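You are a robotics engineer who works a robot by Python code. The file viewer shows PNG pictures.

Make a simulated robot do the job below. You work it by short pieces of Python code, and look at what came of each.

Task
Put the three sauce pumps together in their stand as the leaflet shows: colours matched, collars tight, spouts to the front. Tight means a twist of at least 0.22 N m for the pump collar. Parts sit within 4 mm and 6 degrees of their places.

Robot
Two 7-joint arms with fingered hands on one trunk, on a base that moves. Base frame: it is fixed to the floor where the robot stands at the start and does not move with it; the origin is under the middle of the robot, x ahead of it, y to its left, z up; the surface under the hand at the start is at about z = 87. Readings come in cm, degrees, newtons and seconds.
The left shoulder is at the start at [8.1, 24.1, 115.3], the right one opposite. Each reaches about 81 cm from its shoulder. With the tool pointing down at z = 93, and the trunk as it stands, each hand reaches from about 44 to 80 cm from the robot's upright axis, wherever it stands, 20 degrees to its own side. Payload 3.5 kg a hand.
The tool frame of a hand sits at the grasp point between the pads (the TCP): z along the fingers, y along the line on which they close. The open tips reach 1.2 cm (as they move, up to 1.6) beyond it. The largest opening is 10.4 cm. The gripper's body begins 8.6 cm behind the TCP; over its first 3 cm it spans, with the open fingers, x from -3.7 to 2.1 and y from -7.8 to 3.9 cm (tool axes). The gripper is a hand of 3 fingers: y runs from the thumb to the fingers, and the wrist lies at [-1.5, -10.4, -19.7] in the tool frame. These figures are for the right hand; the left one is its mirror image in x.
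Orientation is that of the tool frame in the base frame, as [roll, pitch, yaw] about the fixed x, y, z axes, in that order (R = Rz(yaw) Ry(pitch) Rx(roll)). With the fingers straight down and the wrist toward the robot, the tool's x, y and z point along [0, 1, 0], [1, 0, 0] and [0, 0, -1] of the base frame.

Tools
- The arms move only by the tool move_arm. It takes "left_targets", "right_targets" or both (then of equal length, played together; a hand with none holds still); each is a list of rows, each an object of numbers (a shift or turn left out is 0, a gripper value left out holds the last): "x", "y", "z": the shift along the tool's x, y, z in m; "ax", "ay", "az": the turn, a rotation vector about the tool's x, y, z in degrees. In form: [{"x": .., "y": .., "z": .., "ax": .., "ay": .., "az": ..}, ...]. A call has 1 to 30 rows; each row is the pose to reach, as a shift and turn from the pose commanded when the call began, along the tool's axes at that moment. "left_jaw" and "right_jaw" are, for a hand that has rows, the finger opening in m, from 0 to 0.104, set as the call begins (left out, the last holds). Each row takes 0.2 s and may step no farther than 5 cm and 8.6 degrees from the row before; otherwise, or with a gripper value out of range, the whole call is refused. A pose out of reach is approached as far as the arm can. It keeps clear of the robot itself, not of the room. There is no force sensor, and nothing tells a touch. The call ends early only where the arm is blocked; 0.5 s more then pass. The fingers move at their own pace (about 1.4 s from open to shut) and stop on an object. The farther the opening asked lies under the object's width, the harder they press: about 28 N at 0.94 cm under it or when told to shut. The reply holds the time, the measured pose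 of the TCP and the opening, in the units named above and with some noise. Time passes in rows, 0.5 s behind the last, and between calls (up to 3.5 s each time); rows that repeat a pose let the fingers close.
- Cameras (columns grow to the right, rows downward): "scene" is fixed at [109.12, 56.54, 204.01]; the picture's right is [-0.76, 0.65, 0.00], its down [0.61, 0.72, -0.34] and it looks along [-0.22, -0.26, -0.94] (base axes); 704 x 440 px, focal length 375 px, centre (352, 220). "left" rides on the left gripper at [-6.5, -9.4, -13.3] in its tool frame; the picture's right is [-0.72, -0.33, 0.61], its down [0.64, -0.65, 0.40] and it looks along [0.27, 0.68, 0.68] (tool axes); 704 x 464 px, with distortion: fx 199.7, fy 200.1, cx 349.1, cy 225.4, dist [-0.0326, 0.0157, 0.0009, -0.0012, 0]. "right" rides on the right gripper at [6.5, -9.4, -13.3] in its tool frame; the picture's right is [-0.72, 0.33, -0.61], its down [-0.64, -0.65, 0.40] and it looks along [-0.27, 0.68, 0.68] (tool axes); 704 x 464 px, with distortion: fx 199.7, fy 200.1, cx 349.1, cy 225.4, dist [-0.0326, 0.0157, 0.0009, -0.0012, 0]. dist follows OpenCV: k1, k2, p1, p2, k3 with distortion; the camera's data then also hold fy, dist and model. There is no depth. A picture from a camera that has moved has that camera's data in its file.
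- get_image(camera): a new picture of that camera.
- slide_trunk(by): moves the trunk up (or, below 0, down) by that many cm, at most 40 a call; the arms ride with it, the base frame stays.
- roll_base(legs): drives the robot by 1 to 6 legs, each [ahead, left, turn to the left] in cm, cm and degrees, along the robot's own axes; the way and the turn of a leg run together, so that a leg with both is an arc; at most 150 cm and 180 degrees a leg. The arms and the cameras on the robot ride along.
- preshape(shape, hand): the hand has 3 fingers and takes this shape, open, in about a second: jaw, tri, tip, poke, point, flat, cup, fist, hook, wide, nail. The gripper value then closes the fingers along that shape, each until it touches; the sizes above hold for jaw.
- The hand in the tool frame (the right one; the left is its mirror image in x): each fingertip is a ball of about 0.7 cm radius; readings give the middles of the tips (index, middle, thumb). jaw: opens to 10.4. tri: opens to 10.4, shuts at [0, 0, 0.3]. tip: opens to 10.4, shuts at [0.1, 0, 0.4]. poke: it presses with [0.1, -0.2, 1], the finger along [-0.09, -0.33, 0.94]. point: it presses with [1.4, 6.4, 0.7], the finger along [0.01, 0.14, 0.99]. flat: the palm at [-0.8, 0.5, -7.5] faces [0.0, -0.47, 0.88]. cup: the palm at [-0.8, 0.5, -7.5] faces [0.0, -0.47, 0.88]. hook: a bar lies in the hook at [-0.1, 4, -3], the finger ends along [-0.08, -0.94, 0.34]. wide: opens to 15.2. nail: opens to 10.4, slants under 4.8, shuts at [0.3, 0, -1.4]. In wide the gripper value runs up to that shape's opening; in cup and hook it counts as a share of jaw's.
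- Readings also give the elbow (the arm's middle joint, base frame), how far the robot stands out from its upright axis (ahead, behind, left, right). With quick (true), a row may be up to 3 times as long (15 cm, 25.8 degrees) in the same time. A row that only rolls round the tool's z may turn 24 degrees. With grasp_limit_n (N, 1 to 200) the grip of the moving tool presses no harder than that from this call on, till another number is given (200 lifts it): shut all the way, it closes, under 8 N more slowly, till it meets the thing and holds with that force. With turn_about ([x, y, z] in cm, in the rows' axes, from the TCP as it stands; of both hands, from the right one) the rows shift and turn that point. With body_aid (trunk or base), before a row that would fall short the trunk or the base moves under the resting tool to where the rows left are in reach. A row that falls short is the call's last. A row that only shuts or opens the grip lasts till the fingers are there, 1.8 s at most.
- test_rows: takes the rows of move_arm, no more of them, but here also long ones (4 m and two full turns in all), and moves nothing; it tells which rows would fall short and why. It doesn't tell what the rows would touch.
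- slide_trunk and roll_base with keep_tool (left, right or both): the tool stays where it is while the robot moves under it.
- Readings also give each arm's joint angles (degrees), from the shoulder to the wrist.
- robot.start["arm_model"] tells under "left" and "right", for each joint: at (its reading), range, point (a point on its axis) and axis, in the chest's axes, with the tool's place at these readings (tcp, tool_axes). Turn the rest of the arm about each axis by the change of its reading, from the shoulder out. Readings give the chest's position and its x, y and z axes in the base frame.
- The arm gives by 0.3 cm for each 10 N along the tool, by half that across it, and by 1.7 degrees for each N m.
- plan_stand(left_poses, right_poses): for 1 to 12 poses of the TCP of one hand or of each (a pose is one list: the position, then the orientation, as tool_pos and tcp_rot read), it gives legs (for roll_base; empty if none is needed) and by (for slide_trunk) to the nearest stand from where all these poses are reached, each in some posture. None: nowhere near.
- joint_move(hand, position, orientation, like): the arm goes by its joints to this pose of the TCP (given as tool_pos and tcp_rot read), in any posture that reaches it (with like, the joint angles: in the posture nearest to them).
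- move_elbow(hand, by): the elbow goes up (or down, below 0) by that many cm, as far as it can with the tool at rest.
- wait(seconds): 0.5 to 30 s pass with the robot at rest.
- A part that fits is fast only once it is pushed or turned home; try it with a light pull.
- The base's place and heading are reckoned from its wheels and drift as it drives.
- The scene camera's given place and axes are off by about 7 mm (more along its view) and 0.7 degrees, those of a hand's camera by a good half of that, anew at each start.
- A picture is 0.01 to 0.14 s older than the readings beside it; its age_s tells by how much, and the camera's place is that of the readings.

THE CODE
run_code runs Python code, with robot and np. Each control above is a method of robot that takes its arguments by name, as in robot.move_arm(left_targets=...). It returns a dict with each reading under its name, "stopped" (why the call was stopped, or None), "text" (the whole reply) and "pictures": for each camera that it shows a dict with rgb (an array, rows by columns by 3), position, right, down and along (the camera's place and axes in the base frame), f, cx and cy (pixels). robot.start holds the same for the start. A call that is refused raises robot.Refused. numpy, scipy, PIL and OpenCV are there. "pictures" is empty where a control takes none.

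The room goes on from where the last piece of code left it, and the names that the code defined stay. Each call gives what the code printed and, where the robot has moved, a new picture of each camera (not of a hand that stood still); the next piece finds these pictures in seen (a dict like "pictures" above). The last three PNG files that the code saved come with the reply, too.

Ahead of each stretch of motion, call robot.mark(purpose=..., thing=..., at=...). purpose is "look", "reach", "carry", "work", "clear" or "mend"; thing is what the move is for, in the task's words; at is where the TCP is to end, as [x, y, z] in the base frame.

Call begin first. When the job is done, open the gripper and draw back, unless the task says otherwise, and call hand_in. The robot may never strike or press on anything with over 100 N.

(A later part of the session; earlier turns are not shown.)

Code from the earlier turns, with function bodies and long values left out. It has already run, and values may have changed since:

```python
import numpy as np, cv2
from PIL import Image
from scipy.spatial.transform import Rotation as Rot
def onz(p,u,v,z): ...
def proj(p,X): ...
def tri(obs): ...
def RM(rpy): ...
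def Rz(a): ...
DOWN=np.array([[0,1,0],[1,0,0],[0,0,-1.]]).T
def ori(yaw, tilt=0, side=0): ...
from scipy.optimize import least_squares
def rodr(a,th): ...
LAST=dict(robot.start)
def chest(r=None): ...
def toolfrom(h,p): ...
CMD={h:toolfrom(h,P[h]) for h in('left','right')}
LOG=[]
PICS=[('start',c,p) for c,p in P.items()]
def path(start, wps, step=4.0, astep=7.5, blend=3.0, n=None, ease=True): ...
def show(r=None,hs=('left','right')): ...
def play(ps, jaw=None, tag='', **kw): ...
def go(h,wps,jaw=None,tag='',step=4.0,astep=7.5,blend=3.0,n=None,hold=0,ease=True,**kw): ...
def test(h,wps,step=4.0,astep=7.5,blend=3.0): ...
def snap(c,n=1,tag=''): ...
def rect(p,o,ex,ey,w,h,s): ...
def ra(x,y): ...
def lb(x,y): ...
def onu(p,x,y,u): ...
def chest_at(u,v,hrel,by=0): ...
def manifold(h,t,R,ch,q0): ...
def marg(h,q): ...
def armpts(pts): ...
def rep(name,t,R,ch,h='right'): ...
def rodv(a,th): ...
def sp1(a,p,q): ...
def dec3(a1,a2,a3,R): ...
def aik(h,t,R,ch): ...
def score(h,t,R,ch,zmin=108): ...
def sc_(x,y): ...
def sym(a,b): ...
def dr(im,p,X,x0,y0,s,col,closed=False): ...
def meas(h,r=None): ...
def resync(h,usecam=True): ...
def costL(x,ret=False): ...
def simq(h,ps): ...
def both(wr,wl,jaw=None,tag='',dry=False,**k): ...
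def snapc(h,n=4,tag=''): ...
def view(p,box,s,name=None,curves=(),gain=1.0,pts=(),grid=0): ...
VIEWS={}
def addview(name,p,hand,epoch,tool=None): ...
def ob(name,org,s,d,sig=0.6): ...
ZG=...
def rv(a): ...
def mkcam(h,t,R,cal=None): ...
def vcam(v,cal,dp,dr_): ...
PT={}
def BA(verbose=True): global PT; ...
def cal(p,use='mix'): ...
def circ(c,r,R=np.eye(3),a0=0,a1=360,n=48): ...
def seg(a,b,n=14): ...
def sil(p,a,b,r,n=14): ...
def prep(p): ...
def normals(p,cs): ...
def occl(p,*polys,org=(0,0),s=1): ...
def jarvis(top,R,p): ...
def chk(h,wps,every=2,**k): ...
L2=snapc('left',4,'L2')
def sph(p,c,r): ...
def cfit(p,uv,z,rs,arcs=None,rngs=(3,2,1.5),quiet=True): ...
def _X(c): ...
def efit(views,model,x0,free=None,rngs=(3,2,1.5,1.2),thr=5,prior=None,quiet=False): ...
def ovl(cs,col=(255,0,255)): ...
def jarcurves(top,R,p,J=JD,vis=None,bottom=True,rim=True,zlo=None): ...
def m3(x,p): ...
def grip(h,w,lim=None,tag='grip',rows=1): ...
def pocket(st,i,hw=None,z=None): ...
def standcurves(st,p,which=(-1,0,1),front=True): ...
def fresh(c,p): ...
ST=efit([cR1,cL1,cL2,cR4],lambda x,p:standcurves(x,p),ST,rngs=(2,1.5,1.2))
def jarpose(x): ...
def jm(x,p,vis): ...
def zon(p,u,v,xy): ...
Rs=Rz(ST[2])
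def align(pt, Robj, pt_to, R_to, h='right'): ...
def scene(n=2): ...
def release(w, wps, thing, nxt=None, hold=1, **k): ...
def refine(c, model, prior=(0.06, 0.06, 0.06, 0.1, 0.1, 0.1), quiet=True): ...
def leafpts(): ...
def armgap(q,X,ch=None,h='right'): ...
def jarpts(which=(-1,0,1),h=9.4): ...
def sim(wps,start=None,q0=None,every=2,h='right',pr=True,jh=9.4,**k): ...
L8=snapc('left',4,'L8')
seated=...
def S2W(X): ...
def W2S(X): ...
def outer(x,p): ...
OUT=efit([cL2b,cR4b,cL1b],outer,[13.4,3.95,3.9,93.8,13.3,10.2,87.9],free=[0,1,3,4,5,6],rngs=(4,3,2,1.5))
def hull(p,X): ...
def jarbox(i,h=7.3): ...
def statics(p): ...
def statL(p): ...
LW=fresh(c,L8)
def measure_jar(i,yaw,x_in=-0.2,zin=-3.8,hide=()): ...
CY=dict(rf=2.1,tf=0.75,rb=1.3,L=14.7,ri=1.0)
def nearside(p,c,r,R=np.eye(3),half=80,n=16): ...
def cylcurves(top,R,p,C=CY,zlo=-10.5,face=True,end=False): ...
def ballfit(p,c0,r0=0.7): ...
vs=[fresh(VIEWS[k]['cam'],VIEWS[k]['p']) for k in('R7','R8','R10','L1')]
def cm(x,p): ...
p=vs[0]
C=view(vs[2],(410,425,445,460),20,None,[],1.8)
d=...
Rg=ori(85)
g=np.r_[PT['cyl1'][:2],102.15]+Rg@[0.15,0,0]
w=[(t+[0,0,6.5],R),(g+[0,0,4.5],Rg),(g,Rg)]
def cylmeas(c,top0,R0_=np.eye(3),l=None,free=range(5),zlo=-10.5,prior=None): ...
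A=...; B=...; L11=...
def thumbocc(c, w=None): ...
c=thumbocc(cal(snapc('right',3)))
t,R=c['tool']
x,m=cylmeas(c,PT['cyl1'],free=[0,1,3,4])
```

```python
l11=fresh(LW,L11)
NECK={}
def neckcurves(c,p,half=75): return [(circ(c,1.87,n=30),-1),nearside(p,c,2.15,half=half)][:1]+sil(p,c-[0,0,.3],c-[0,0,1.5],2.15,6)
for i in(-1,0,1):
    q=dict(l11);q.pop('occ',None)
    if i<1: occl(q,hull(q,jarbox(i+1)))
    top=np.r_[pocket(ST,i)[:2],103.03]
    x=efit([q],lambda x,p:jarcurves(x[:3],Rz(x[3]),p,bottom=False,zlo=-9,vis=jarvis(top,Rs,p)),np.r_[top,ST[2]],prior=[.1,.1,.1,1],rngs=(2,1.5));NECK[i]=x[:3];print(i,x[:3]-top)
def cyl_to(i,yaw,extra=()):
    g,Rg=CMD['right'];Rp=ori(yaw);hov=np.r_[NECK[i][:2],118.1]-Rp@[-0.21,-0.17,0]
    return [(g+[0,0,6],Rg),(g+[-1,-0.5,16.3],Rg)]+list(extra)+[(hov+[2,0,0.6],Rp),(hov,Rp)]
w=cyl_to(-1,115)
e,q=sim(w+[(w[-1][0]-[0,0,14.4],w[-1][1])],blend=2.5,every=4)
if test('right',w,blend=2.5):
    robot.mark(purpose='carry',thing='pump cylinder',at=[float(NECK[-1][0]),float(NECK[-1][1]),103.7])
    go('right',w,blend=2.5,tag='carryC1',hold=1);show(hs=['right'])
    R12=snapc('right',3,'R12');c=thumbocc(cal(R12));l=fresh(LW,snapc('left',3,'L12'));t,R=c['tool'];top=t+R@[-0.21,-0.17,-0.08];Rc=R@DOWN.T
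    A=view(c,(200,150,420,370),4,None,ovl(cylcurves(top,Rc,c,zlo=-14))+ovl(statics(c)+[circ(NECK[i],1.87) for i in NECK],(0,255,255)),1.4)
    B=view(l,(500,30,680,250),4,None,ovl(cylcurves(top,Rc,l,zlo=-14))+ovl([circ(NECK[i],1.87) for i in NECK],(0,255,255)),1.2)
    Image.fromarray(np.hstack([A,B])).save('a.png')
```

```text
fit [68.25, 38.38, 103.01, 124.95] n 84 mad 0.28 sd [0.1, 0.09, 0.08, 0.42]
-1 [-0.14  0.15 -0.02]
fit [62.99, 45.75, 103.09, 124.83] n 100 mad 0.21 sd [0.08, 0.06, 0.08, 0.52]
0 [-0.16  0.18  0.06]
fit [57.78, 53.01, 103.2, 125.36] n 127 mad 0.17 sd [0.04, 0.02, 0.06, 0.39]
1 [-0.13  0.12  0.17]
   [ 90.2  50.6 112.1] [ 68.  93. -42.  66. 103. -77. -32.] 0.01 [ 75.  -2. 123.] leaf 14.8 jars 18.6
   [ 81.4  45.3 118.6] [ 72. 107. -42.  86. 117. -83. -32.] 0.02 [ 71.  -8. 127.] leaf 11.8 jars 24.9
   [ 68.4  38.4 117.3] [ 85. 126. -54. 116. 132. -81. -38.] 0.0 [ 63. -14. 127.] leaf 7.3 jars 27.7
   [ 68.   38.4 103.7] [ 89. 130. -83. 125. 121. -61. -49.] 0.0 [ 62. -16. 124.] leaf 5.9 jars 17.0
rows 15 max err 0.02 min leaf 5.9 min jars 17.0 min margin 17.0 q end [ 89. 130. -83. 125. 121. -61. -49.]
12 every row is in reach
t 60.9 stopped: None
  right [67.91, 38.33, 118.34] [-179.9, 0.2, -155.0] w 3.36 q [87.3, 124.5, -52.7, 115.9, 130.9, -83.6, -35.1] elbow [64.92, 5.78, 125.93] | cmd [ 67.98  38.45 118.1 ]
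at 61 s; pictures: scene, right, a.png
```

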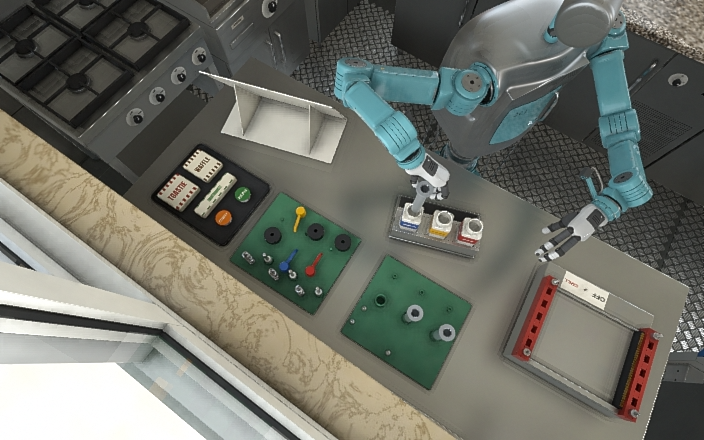

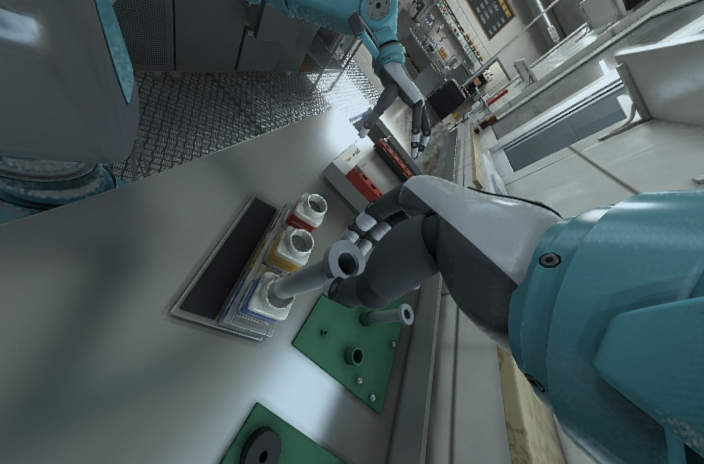

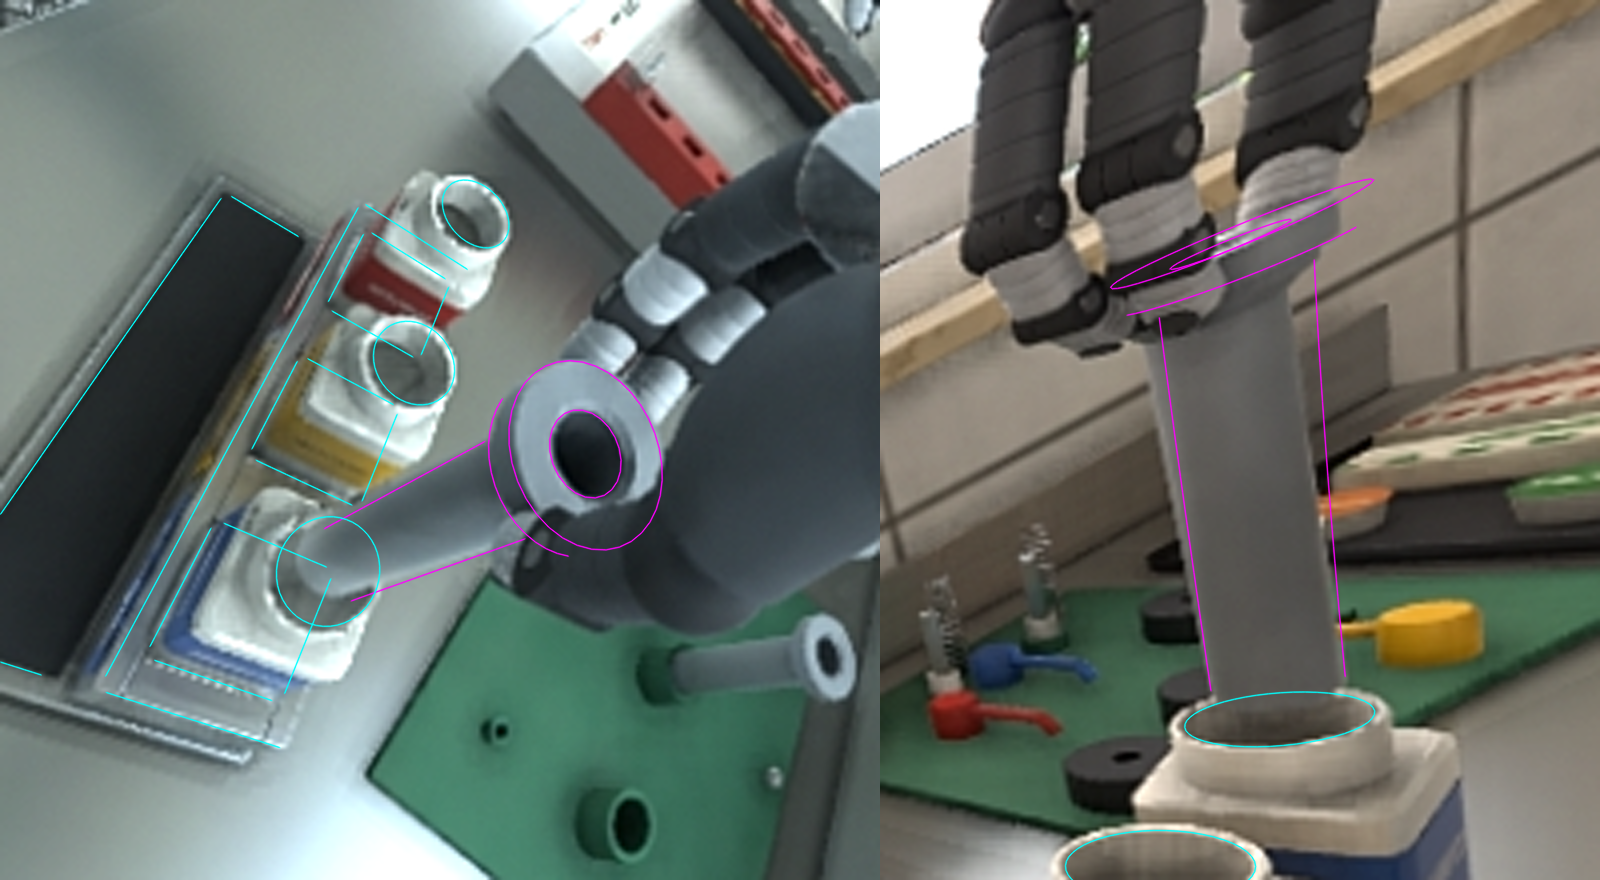

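```python
def statR(p,which=(-1,0,1)):
    cs=outer(OUT,p)
    for i in which: cs+=jarcurves(NECK[i],Rs,p,bottom=False,zlo=-9,vis=jarvis(NECK[i],Rs,p))
    return cs
c=thumbocc(cal(R12));t,R=c['tool'];print(toolfrom('right',R12)[0],R12['read'][0],R12['cmd'][0])
occl(c,hull(c,np.vstack([circ(t+R@[-.2,-.2,0],2.5),circ(t+R@[-.2,-.2,14],1.6)])),hull(c,t+np.array([[a,b,z] for a in(-2,1.6) for b in(1.5,5) for z in(1,-9)])@R.T))
extra=lambda p:[seg(PT['mBnr']+[0,0,.3],PT['mBnl']+[0,0,.3])][:0]+[circ(PT['cyl2'],2.13)]
c2=refine(c,lambda p:statR(p)+extra(p),prior=(.3,.3,.3,.3,.3,.3),quiet=False)
c3=thumbocc({**fresh(c2,R12),'tool':c['tool']})
occl(l,hull(l,t+np.array([[a,b,z] for a in(-2.4,1.5) for b in(1.5,5) for z in(1.2,-9)])@R.T))
def m(x,p):
    Rr=rv([x[3],x[4],0]);cs=cylcurves(x[:3],Rr,p,zlo=-13,face=p is not l)
    return cs
x=efit([c3,l],m,np.r_[top,0,0],rngs=(8,5,3,2,1.5));Rc=rv([x[3],x[4],0]);print('top',x[:3],'foot',x[:3]-14.1*Rc[:,2],'neck',NECK[-1])
A=view(c3,(200,150,420,370),4,None,ovl(m(x,c3))+ovl(statR(c3)+extra(0),(0,255,255)),1.4)
B=view(l,(500,30,680,250),4,None,ovl(m(x,l)+[circ(x[:3],2.13)])+ovl([circ(NECK[i],1.87) for i in NECK],(0,255,255)),1.2)
Image.fromarray(np.hstack([A,B])).save('a.png')
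```

```text
[ 67.72  38.42 118.05] [ 67.91  38.33 118.34] [ 67.98  38.45 118.1 ]
fit [0.32, -0.25, -0.52, 0.27, 0.57, 0.16] n 471 mad 0.2 sd [0.07, 0.07, 0.05, 0.12, 0.1, 0.07]
  view shift [ 0.32 -0.25 -0.52  0.27  0.57  0.16]
fit [68.06, 38.89, 118.39, -0.66, 1.84] n 135 mad 0.22 sd [0.02, 0.04, 0.05, 0.25, 0.16]
top [ 68.06  38.89 118.39] foot [ 67.6   38.73 104.29] neck [ 68.25  38.38 103.01]
at 61 s; pictures: a.png
```

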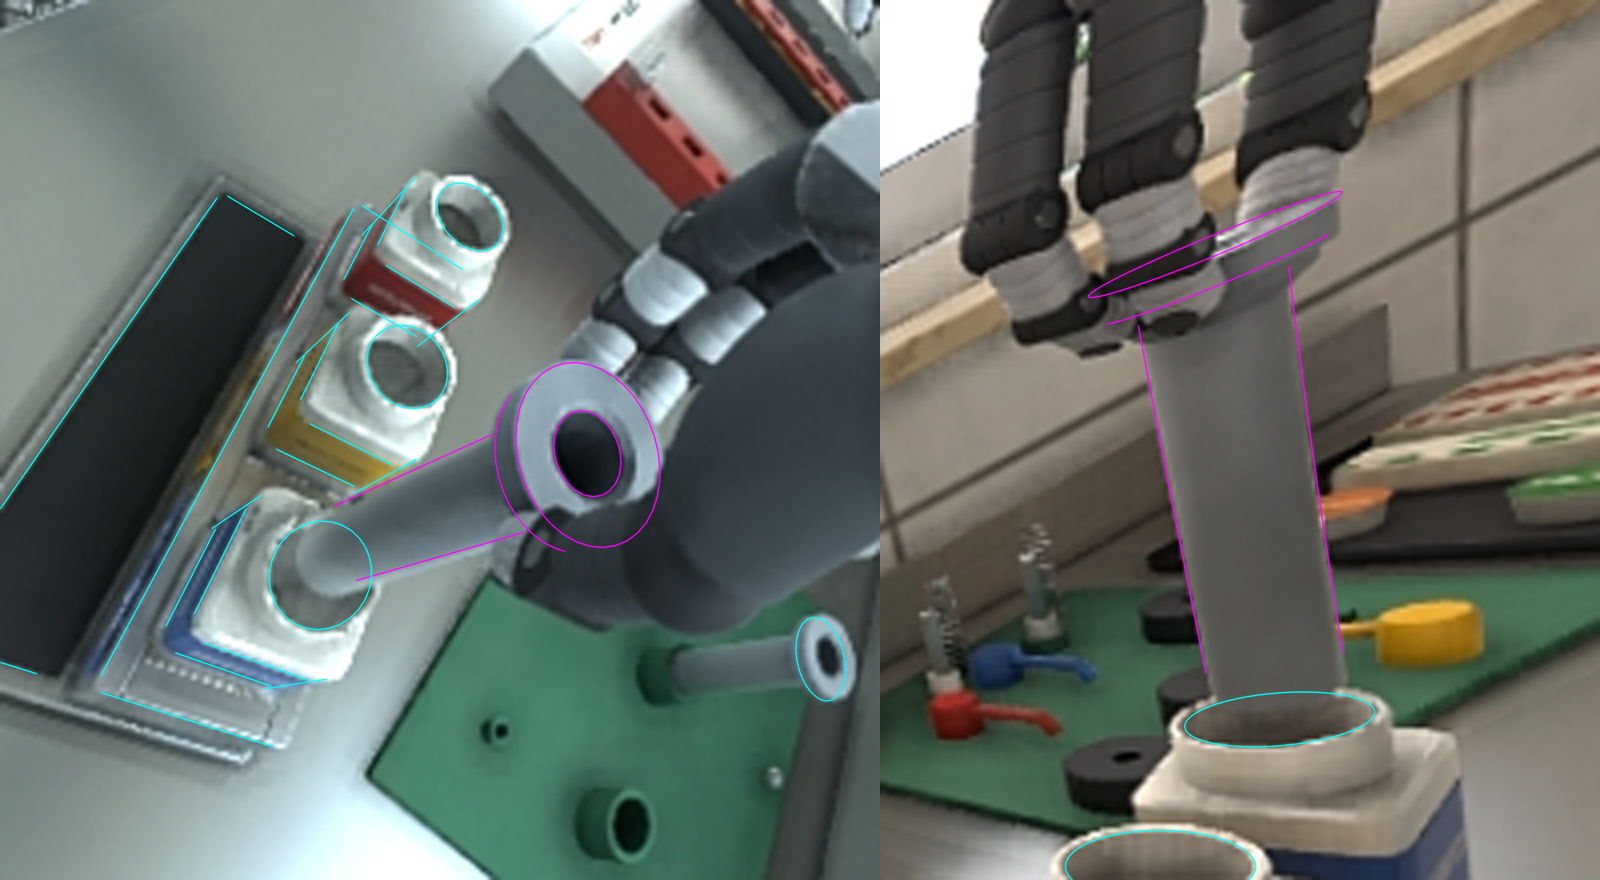

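```python
R13=snapc('right',3,'R13');L13=snapc('left',3,'L13');L12=[p for tg,c_,p in PICS if tg=='L12'][-1]
print(R13['position'],R12['position'],L13['position'],L12['position'],L8['position'])
def shift(a,b,box):
    x0,y0,x1,y1=box;A=cv2.cvtColor(a['rgb'][y0:y1,x0:x1],cv2.COLOR_RGB2GRAY).astype(np.float32);B=cv2.cvtColor(b['rgb'][y0:y1,x0:x1],cv2.COLOR_RGB2GRAY).astype(np.float32)
    Wm=np.eye(2,3,dtype=np.float32)
    try: cc,Wm=cv2.findTransformECC(A,B,Wm,cv2.MOTION_TRANSLATION,(3,100,1e-5),None,3)
    except Exception as e: return None
    return Wm[:,2].round(2),round(cc,3)
print('right',shift(R12,R13,(170,190,270,340)),'left hand part',shift(L12,L13,(520,40,630,130)),'left static',shift(L12,L13,(490,290,620,430)),'L8-L13',shift(L8,L13,(490,290,620,430)),shift(L8,L13,(300,20,400,150)))
view(cal(R13),(150,170,450,464),5,'a.png',[],1.3,grid=20)
view(fresh(LW,L13),(360,130,704,464),4,'b.png',[],1.1,grid=20)
```

```text
[ 65.76  27.17 131.35] [ 65.76  27.17 131.35] [ 39.11  61.44 122.95] [ 39.11  61.44 122.95] [ 39.21  61.58 122.91]
right (array([0., 0.], dtype=float32), 1.0) left hand part (array([-0.,  0.], dtype=float32), 1.0) left static (array([ 0., -0.], dtype=float32), 1.0) L8-L13 (array([-0.8 ,  0.63], dtype=float32), 0.971) (array([-0.14,  0.6 ], dtype=float32), 0.927)
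at 61 s; pictures: a.png, b.png
```

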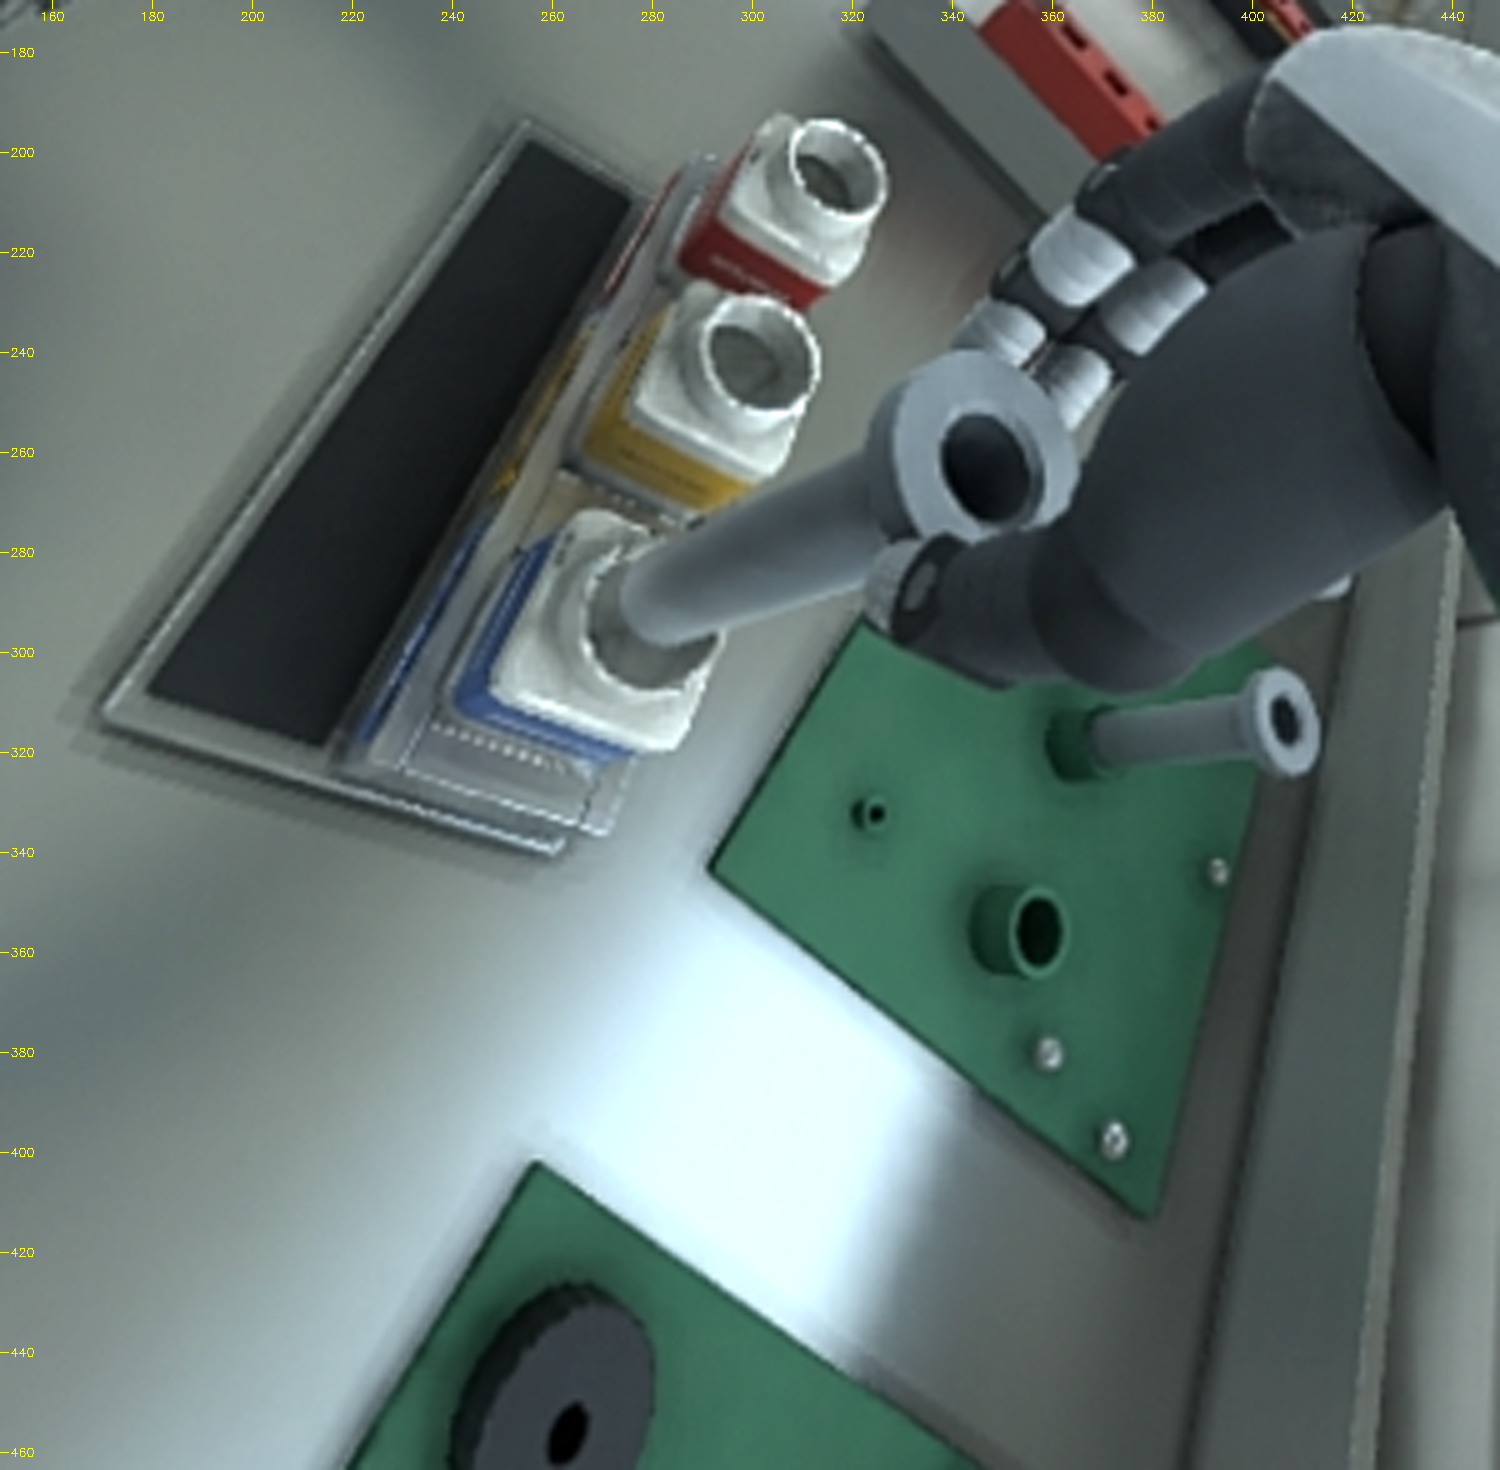

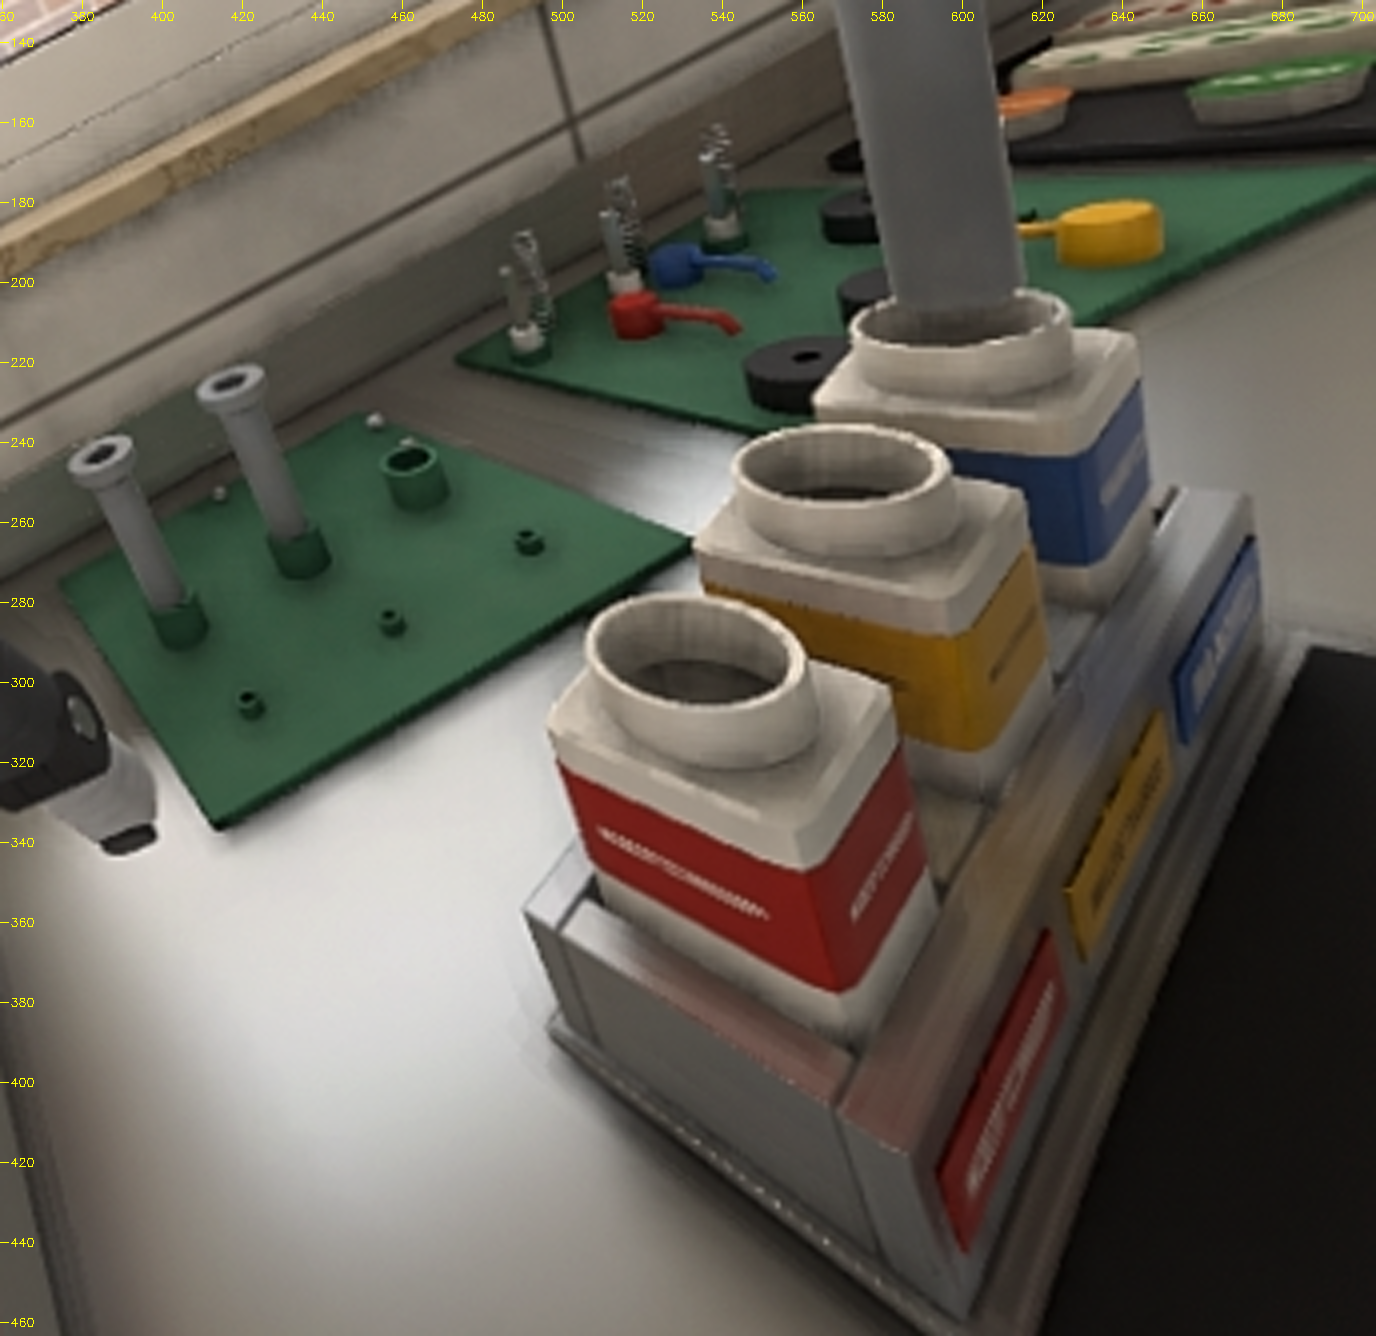

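```python
addview('R13',R13,'right',1);addview('L13',L13,'left',1)
VIEWS['L13']['tool']=toolfrom('left',L13)
ob('R13',(150,170),5,dict(ring1=(876,813),ball3=(1218,872),ball1=(1049,1053),ball2=(1114,1139),cyl2=(1286,721),hold1=(1040,932),col1=(568,1434),trLF=(532,135),trRF=(146,694),sLF=(697,152),sRF=(365,758),sRB=(607,836)),0.5)
ob('L13',(360,130),4,dict(cyl3=(102,457),cyl2=(231,384),hold1=(411,458),ball3=(220,494),ball2=(375,421),ring1=(527,535),ring2=(390,615),ring3=(247,697),col1=(805,357),sLB=(523,908),sLF=(900,1153),sRF=(1250,493)),0.5)
ob('R4',(180,190),5,dict(trLF=(443,47)));ob('L1',(450,20),6,dict(trLF=(908,1330)));ob('R10',(200,150),4,dict(trLF=(436,40)))
def neckfit(p,c0,quiet=True):
    x=efit([p],lambda x,p:[(circ([x[0],x[1],c0[2]],x[2],n=40),-1)],[c0[0],c0[1],1.87],rngs=(3,2,1.5),quiet=quiet,prior=[1,1,.05]);return proj(p,[x[0],x[1],c0[2]])[0],x
q13=cal(R13);occl(q13,[(615,600),(640,555),(870,450),(880,600),(700,650),(650,655)],org=(150,170),s=5)
l13={**L13,**mkcam('left',*toolfrom('left',L13))};occl(l13,[(880,200),(1025,200),(1030,315),(900,320)],org=(360,130),s=4)
l7=[p for tg,c_,p in PICS if tg=='L7'][-1];addview('L7',l7,'left',1);VIEWS['L7']['obs']={k:v for k,v in VIEWS['L2']['obs'].items() if k in('cyl3','ring3','ring2','sLB','sLF','sRF','col1','col2','mBnl')}
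print('L2-L7',shift(L2,l7,(560,330,704,464)),shift(L2,l7,(300,20,400,150)))
for nm,p,ii in(('R13',q13,(-1,0,1)),('L13',l13,(-1,0,1)),('L7',fresh(VIEWS['L2']['cam'],l7),(0,1))):
    for i in ii:
        u,x=neckfit(p,np.r_[pocket(ST,i)[:2],103.05]);print(nm,i,u,x);VIEWS[nm]['obs']['neck%d'%i]=(u[0],u[1],0.3)
ZG['neck']=['neck-1','neck0','neck1'];ZG['tray']=['trLF','trRF'];ZG.pop('mat',None)
for v in VIEWS.values():
    for k in list(v['obs']):
        if k[:2] in('mA','mB'): v['obs'][k]=v['obs'][k][:2]+(1.5,)
BA(False);print({k:PT[k] for k in PT if k[:3] in('nec','cyl','bal','trL','trR','sLB','sRF')})
```

```text
L2-L7 (array([-0.23,  0.04], dtype=float32), 0.97) (array([0.26, 0.05], dtype=float32), 0.541)
R13 -1 [280.6  293.14] [68.26 38.12  1.87]
R13 0 [302.05 240.99] [63.02 45.47  1.85]
R13 1 [317.09 203.75] [57.8  52.68  1.82]
L13 -1 [596.62 209.27] [68.21 38.28  1.9 ]
L13 0 [567.23 245.75] [63.   45.58  1.89]
L13 1 [531.01 291.81] [57.84 52.82  1.91]
L7 0 [557.67 193.17] [63.19 45.46  1.88]
L7 1 [516.6  235.96] [58.   52.73  1.9 ]
S rms 0.39 dp [-0.  0. -0. -0. -0.  0.] []
R0 rms 0.43 dp [ 0.    0.01  0.01  0.02 -0.01  0.01] [('sRB', [0.1, -1.4])]
L0 rms 0.43 dp [-0.   -0.01  0.02 -0.03 -0.04 -0.01] []
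R1 rms 0.33 dp [ 0.01 -0.01  0.02  0.04 -0.03 -0.06] []
L1 rms 0.38 dp [-0.02  0.   -0.01 -0.    0.02  0.03] []
R2 rms 0.18 dp [ 0.04 -0.04  0.07 -0.02  0.01  0.04] []
L2 rms 0.43 dp [-0.02  0.02  0.01  0.02  0.04 -0.04] []
R4 rms 0.41 dp [ 0.02  0.   -0.03 -0.03 -0.01  0.06] []
R7 rms 0.23 dp [-0.02  0.06  0.02 -0.   -0.02 -0.  ] []
R8 rms 0.16 dp [-0.02  0.   -0.02 -0.02 -0.   -0.02] []
R6 rms 0.34 dp [-0.01 -0.01 -0.07 -0.03  0.03 -0.  ] []
R10 rms 0.46 dp [-0.04 -0.01  0.    0.02  0.04 -0.02] []
R13 rms 0.31 dp [ 0.05  0.03 -0.01 -0.01 -0.05 -0.02] []
L13 rms 0.4 dp [ 0.03 -0.04  0.01 -0.07 -0.03  0.03] [('sRF', [-1.8, -0.1])]
L7 rms 0.32 dp [-0.    0.01 -0.01  0.07  0.02 -0.02] []
left [ 0.12 -0.35 -0.59  0.05  0.01  0.05] +- [0.11 0.12 0.13 0.11 0.1  0.1 ]
right [ 0.09 -0.57 -0.18  0.19 -0.35  0.21] +- [0.05 0.06 0.1  0.08 0.07 0.09]
scene [ 0.06 -0.32 -0.17  0.08  0.41  0.11] +- [0.42 0.44 0.35 0.22 0.23 0.21]
drift {0: array([-0.38,  0.4 ,  0.61])}
{'ball1': array([95.92, 49.35, 88.83]), 'ball2': array([101.05,  49.97,  88.84]), 'ball3': array([98.68, 63.4 , 88.84]), 'cyl1': array([ 90.73,  50.73, 102.27]), 'cyl2': array([ 87.7 ,  59.79, 102.24]), 'cyl3': array([ 84.67,  68.77, 102.27]), 'neck-1': array([ 68.35,  38.17, 103.03]), 'neck0': array([ 63.11,  45.49, 103.04]), 'neck1': array([ 57.92,  52.75, 103.04]), 'sLB': array([58.59, 58.75, 93.83]), 'sRF': array([67.81, 32.35, 93.83]), 'trLF': array([47.25, 50.1 , 88.27]), 'trRF': array([62.44, 29.05, 88.27])}
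at 61 s; pictures: none, as the robot has not moved
```

```python
NECK={i:PT['neck%d'%i].copy() for i in(-1,0,1)}
LW=fresh(VIEWS['L13']['cam'],L13);LREF=L13
c3=fresh(VIEWS['R13']['cam'],R13);c3['tool']=cal(R13)['tool'];thumbocc(c3);t,R=c3['tool'];l=fresh(LW,L13)
occl(l,hull(l,t+np.array([[a,b,z] for a in(-2.4,1.5) for b in(1.5,5) for z in(1.2,-9)])@R.T))
top=t+R@[-0.21,-0.17,-0.08]
x=efit([c3,l],m,np.r_[top,0,0],rngs=(3,3,2,1.5));Rc=rv([x[3],x[4],0]);print('top',x[:3],'pred',top,'foot',x[:3]-14.1*Rc[:,2],'neck',NECK[-1])
A=view(c3,(200,150,420,370),4,None,ovl(m(x,c3))+ovl(statR(c3)+extra(0),(0,255,255)),1.4)
B=view(l,(500,30,680,250),4,None,ovl(m(x,l)+[circ(x[:3],2.13),circ(x[:3]-14.1*Rc[:,2],1.3)])+ovl([circ(NECK[i],1.87) for i in NECK],(0,255,255)),1.2)
Image.fromarray(np.hstack([A,B])).save('a.png')
```

```text
fit [68.23, 38.42, 118.29, 0.08, 2.41] n 133 mad 0.14 sd [0.01, 0.03, 0.03, 0.2, 0.13]
top [ 68.23  38.42 118.29] pred [ 68.11  38.3  118.32] foot [ 67.64  38.44 104.2 ] neck [ 68.35  38.17 103.03]
at 61 s; pictures: a.png
```

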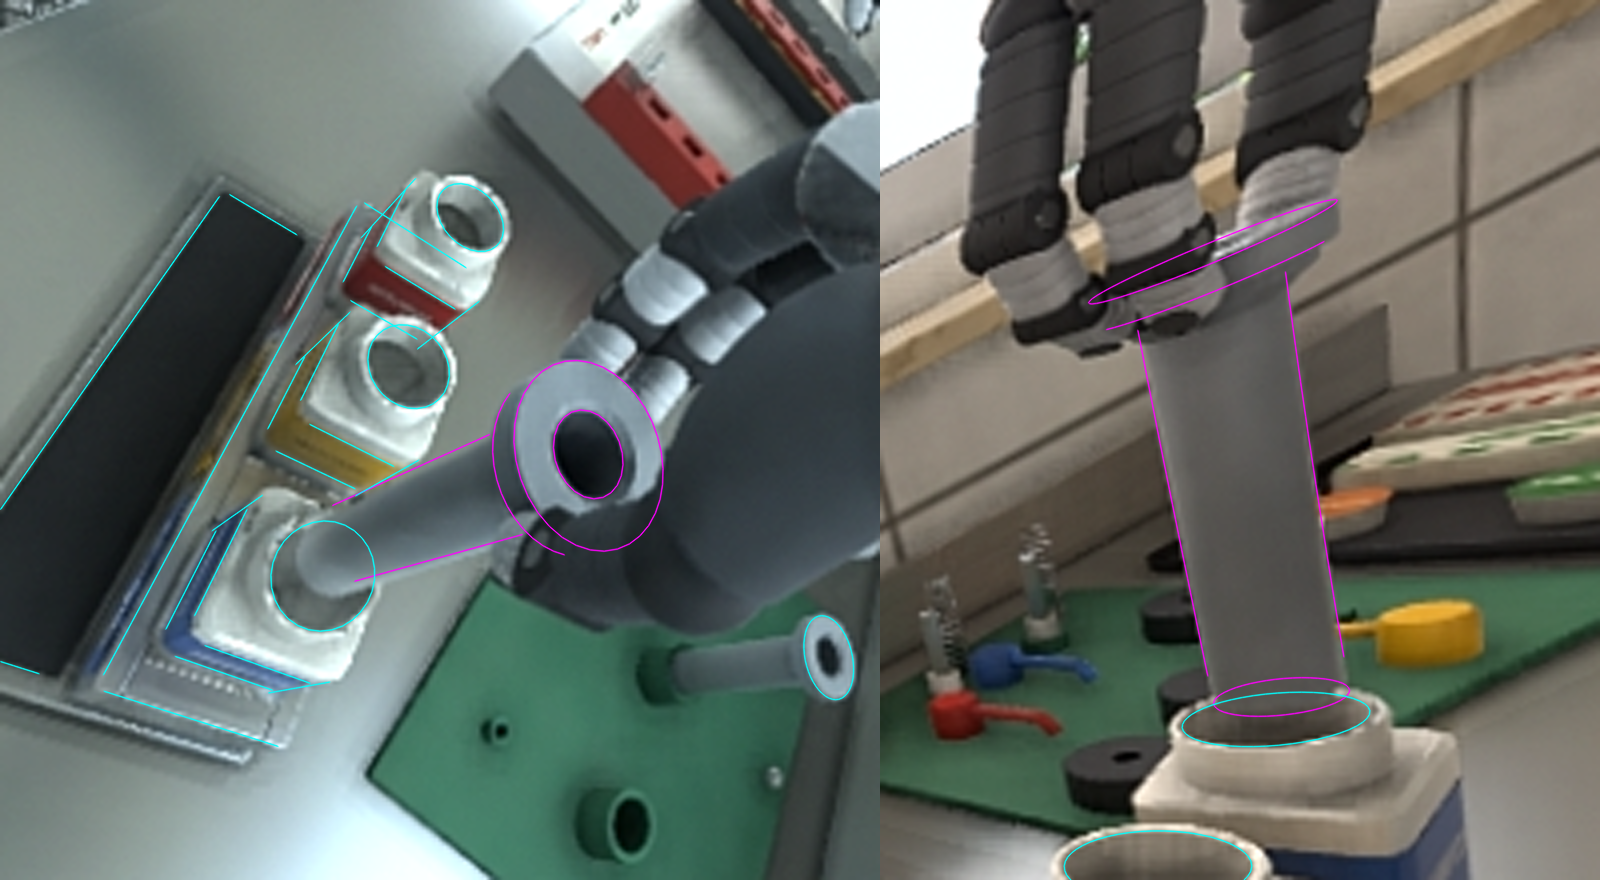

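```python
A=view(c3,(262,250,342,315),11,None,[],1.3,grid=10);B=view(c3,(262,250,342,315),11,None,ovl(sil(c3,top-[0,0,2],top-[0,0,14.1],1.3)+[circ(top-[0,0,14.1],1.3)])+ovl([circ(NECK[-1],1.87)],(0,255,255)),1.3)
C=view(l,(560,185,640,235),11,None,[],1.3,grid=10);D=view(l,(560,185,640,235),11,None,ovl(sil(l,top-[0,0,2],top-[0,0,14.1],1.3)+[circ(top-[0,0,14.1],1.3)])+ovl([circ(NECK[-1],1.87),circ(NECK[-1],2.15)],(0,255,255)),1.3)
Image.fromarray(np.vstack([np.hstack([A,B]),np.hstack([C,D])])).save('a.png')
```

```text
at 61 s; pictures: a.png
```

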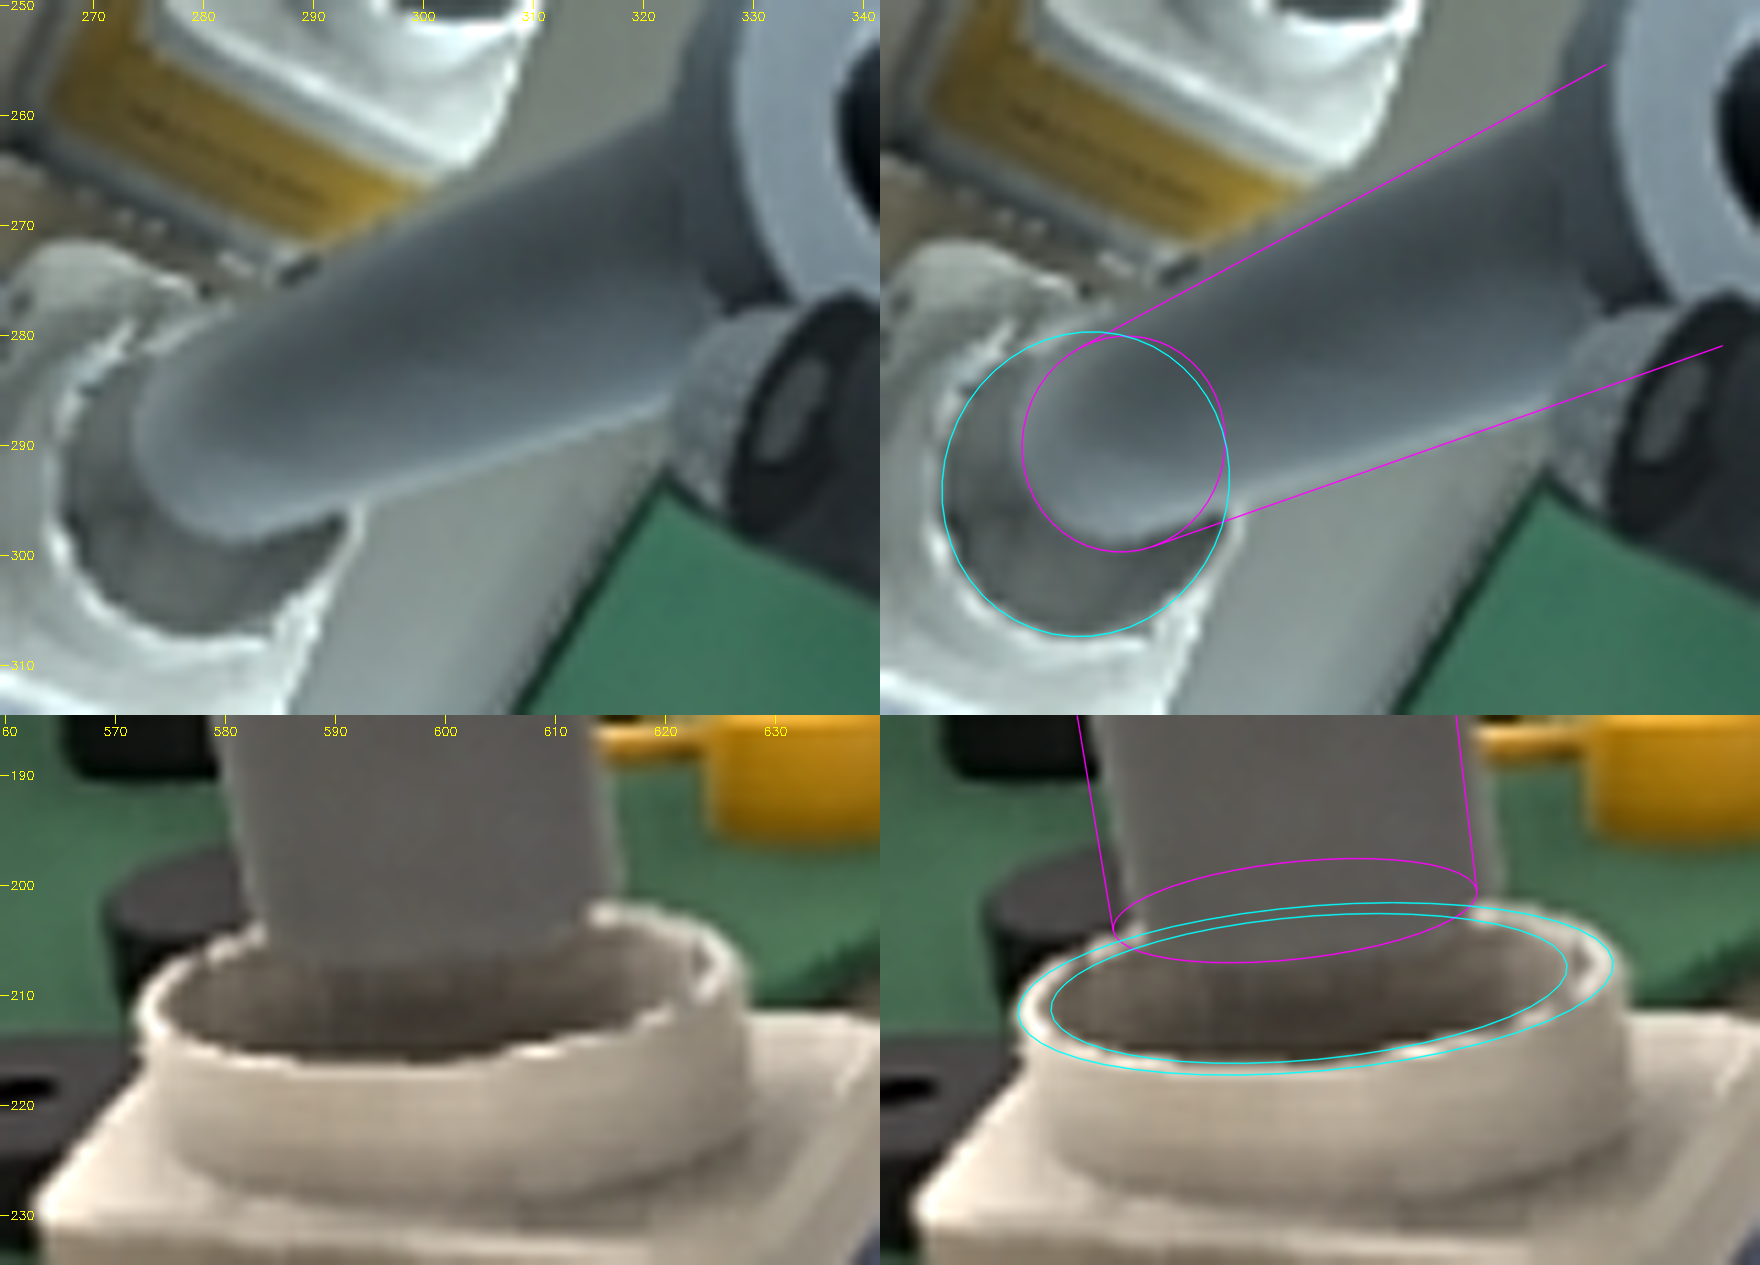

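```python
def axisR(ax):
    ax=np.array(ax,float)/np.linalg.norm(ax);c=np.cross([0,0,1.],ax);s=np.linalg.norm(c);return np.eye(3) if s<1e-9 else rodr(c/s,np.arcsin(s))
ft,e=tri([(c3,282.2,289.1),(l,600.1,202.3)]);tp=x[:3];print(ft,e,np.linalg.norm(tp-ft));Rc=axisR(tp-ft)
N=NECK[-1];a=align(tp,Rc,np.r_[N[:2],117.2],np.eye(3));b=align(tp,Rc,np.r_[N[:2],104.9],np.eye(3))
def leftnow(n=3,tag='L'):
    p=snapc('left',n,tag);c=fresh(LW,p);g=lambda a:cv2.GaussianBlur(cv2.cvtColor(a['rgb'],cv2.COLOR_RGB2GRAY).astype(np.float32),(0,0),0.7)
    A,B=g(LREF),g(p);U=[];V=[]
    for (x0,y0,x1,y1),z in LBOX:
        a,b=A[y0:y1,x0:x1],B[y0:y1,x0:x1];Wm=np.eye(2,3,dtype=np.float32)
        try: cc,Wm=cv2.findTransformECC(a,b,Wm,cv2.MOTION_TRANSLATION,(3,60,1e-5),None,1)
        except Exception: continue
        if cc>0.9 and np.abs(Wm[:,2]).max()<5: u=np.array([(x0+x1)/2,(y0+y1)/2]);U.append(onz(LW,*u,z));V.append(u+Wm[:,2])
    def cam(x):
        q=dict(c);q['position']=c['position']+x[:3]
        for k in('right','down','along'): q[k]=rv(x[3:])@c[k]
        return q
    s=least_squares(lambda x:np.r_[(proj(cam(x),U)-V).ravel()/0.25,x[:3]/0.1,x[3:]/0.15],np.zeros(6),loss='soft_l1')
    print('  left drift',s.x.round(2),len(U));return cam(s.x)
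LBOX=[((485,345,530,400),91),((570,395,625,450),91),((620,340,660,385),91),((645,255,700,320),90),((395,295,440,345),88.3),((445,255,505,300),88.5),((470,185,545,228),90)]
if test('right',[a,b],step=2.0,blend=0.5):
    go('right',[a,b],step=2.0,blend=0.5,tag='insC1');show(hs=['right'])
    R14=snapc('right',3,'R14');c=thumbocc(cal(R14));l=leftnow();t,R=c['tool'];top=np.r_[N[:2],104.9]
    cs=[circ(top,2.13),circ(top-[0,0,.8],2.13),circ(top-[0,0,1.35],1.8)];ns=[circ(N,1.87),circ(N,2.15)]
    A=view(c,(290,225,380,305),9,None,[],1.3);B=view(c,(290,225,380,305),9,None,ovl(cs)+ovl(ns,(0,255,255)),1.3)
    C=view(l,(555,165,645,235),9,None,[],1.3);D=view(l,(555,165,645,235),9,None,ovl(cs)+ovl(ns,(0,255,255)),1.3)
    Image.fromarray(np.vstack([np.hstack([A,B]),np.hstack([C,D])])).save('a.png')
```

```text
[ 67.9   38.13 104.19] [0.03, 0.03] 14.099785293878764
8 every row is in reach
t 63.1 stopped: None
  right [68.07, 38.35, 104.72] [179.3, 1.6, -155.2] w 3.36 q [91.7, 131.4, -82.7, 125.5, 120.5, -62.6, -48.0] elbow [62.95, 3.34, 123.54] | cmd [ 68.11  38.21 104.71]
  left drift [ 0.01  0.01 -0.01  0.01 -0.    0.  ] 7
at 63 s; pictures: scene, right, a.png
```

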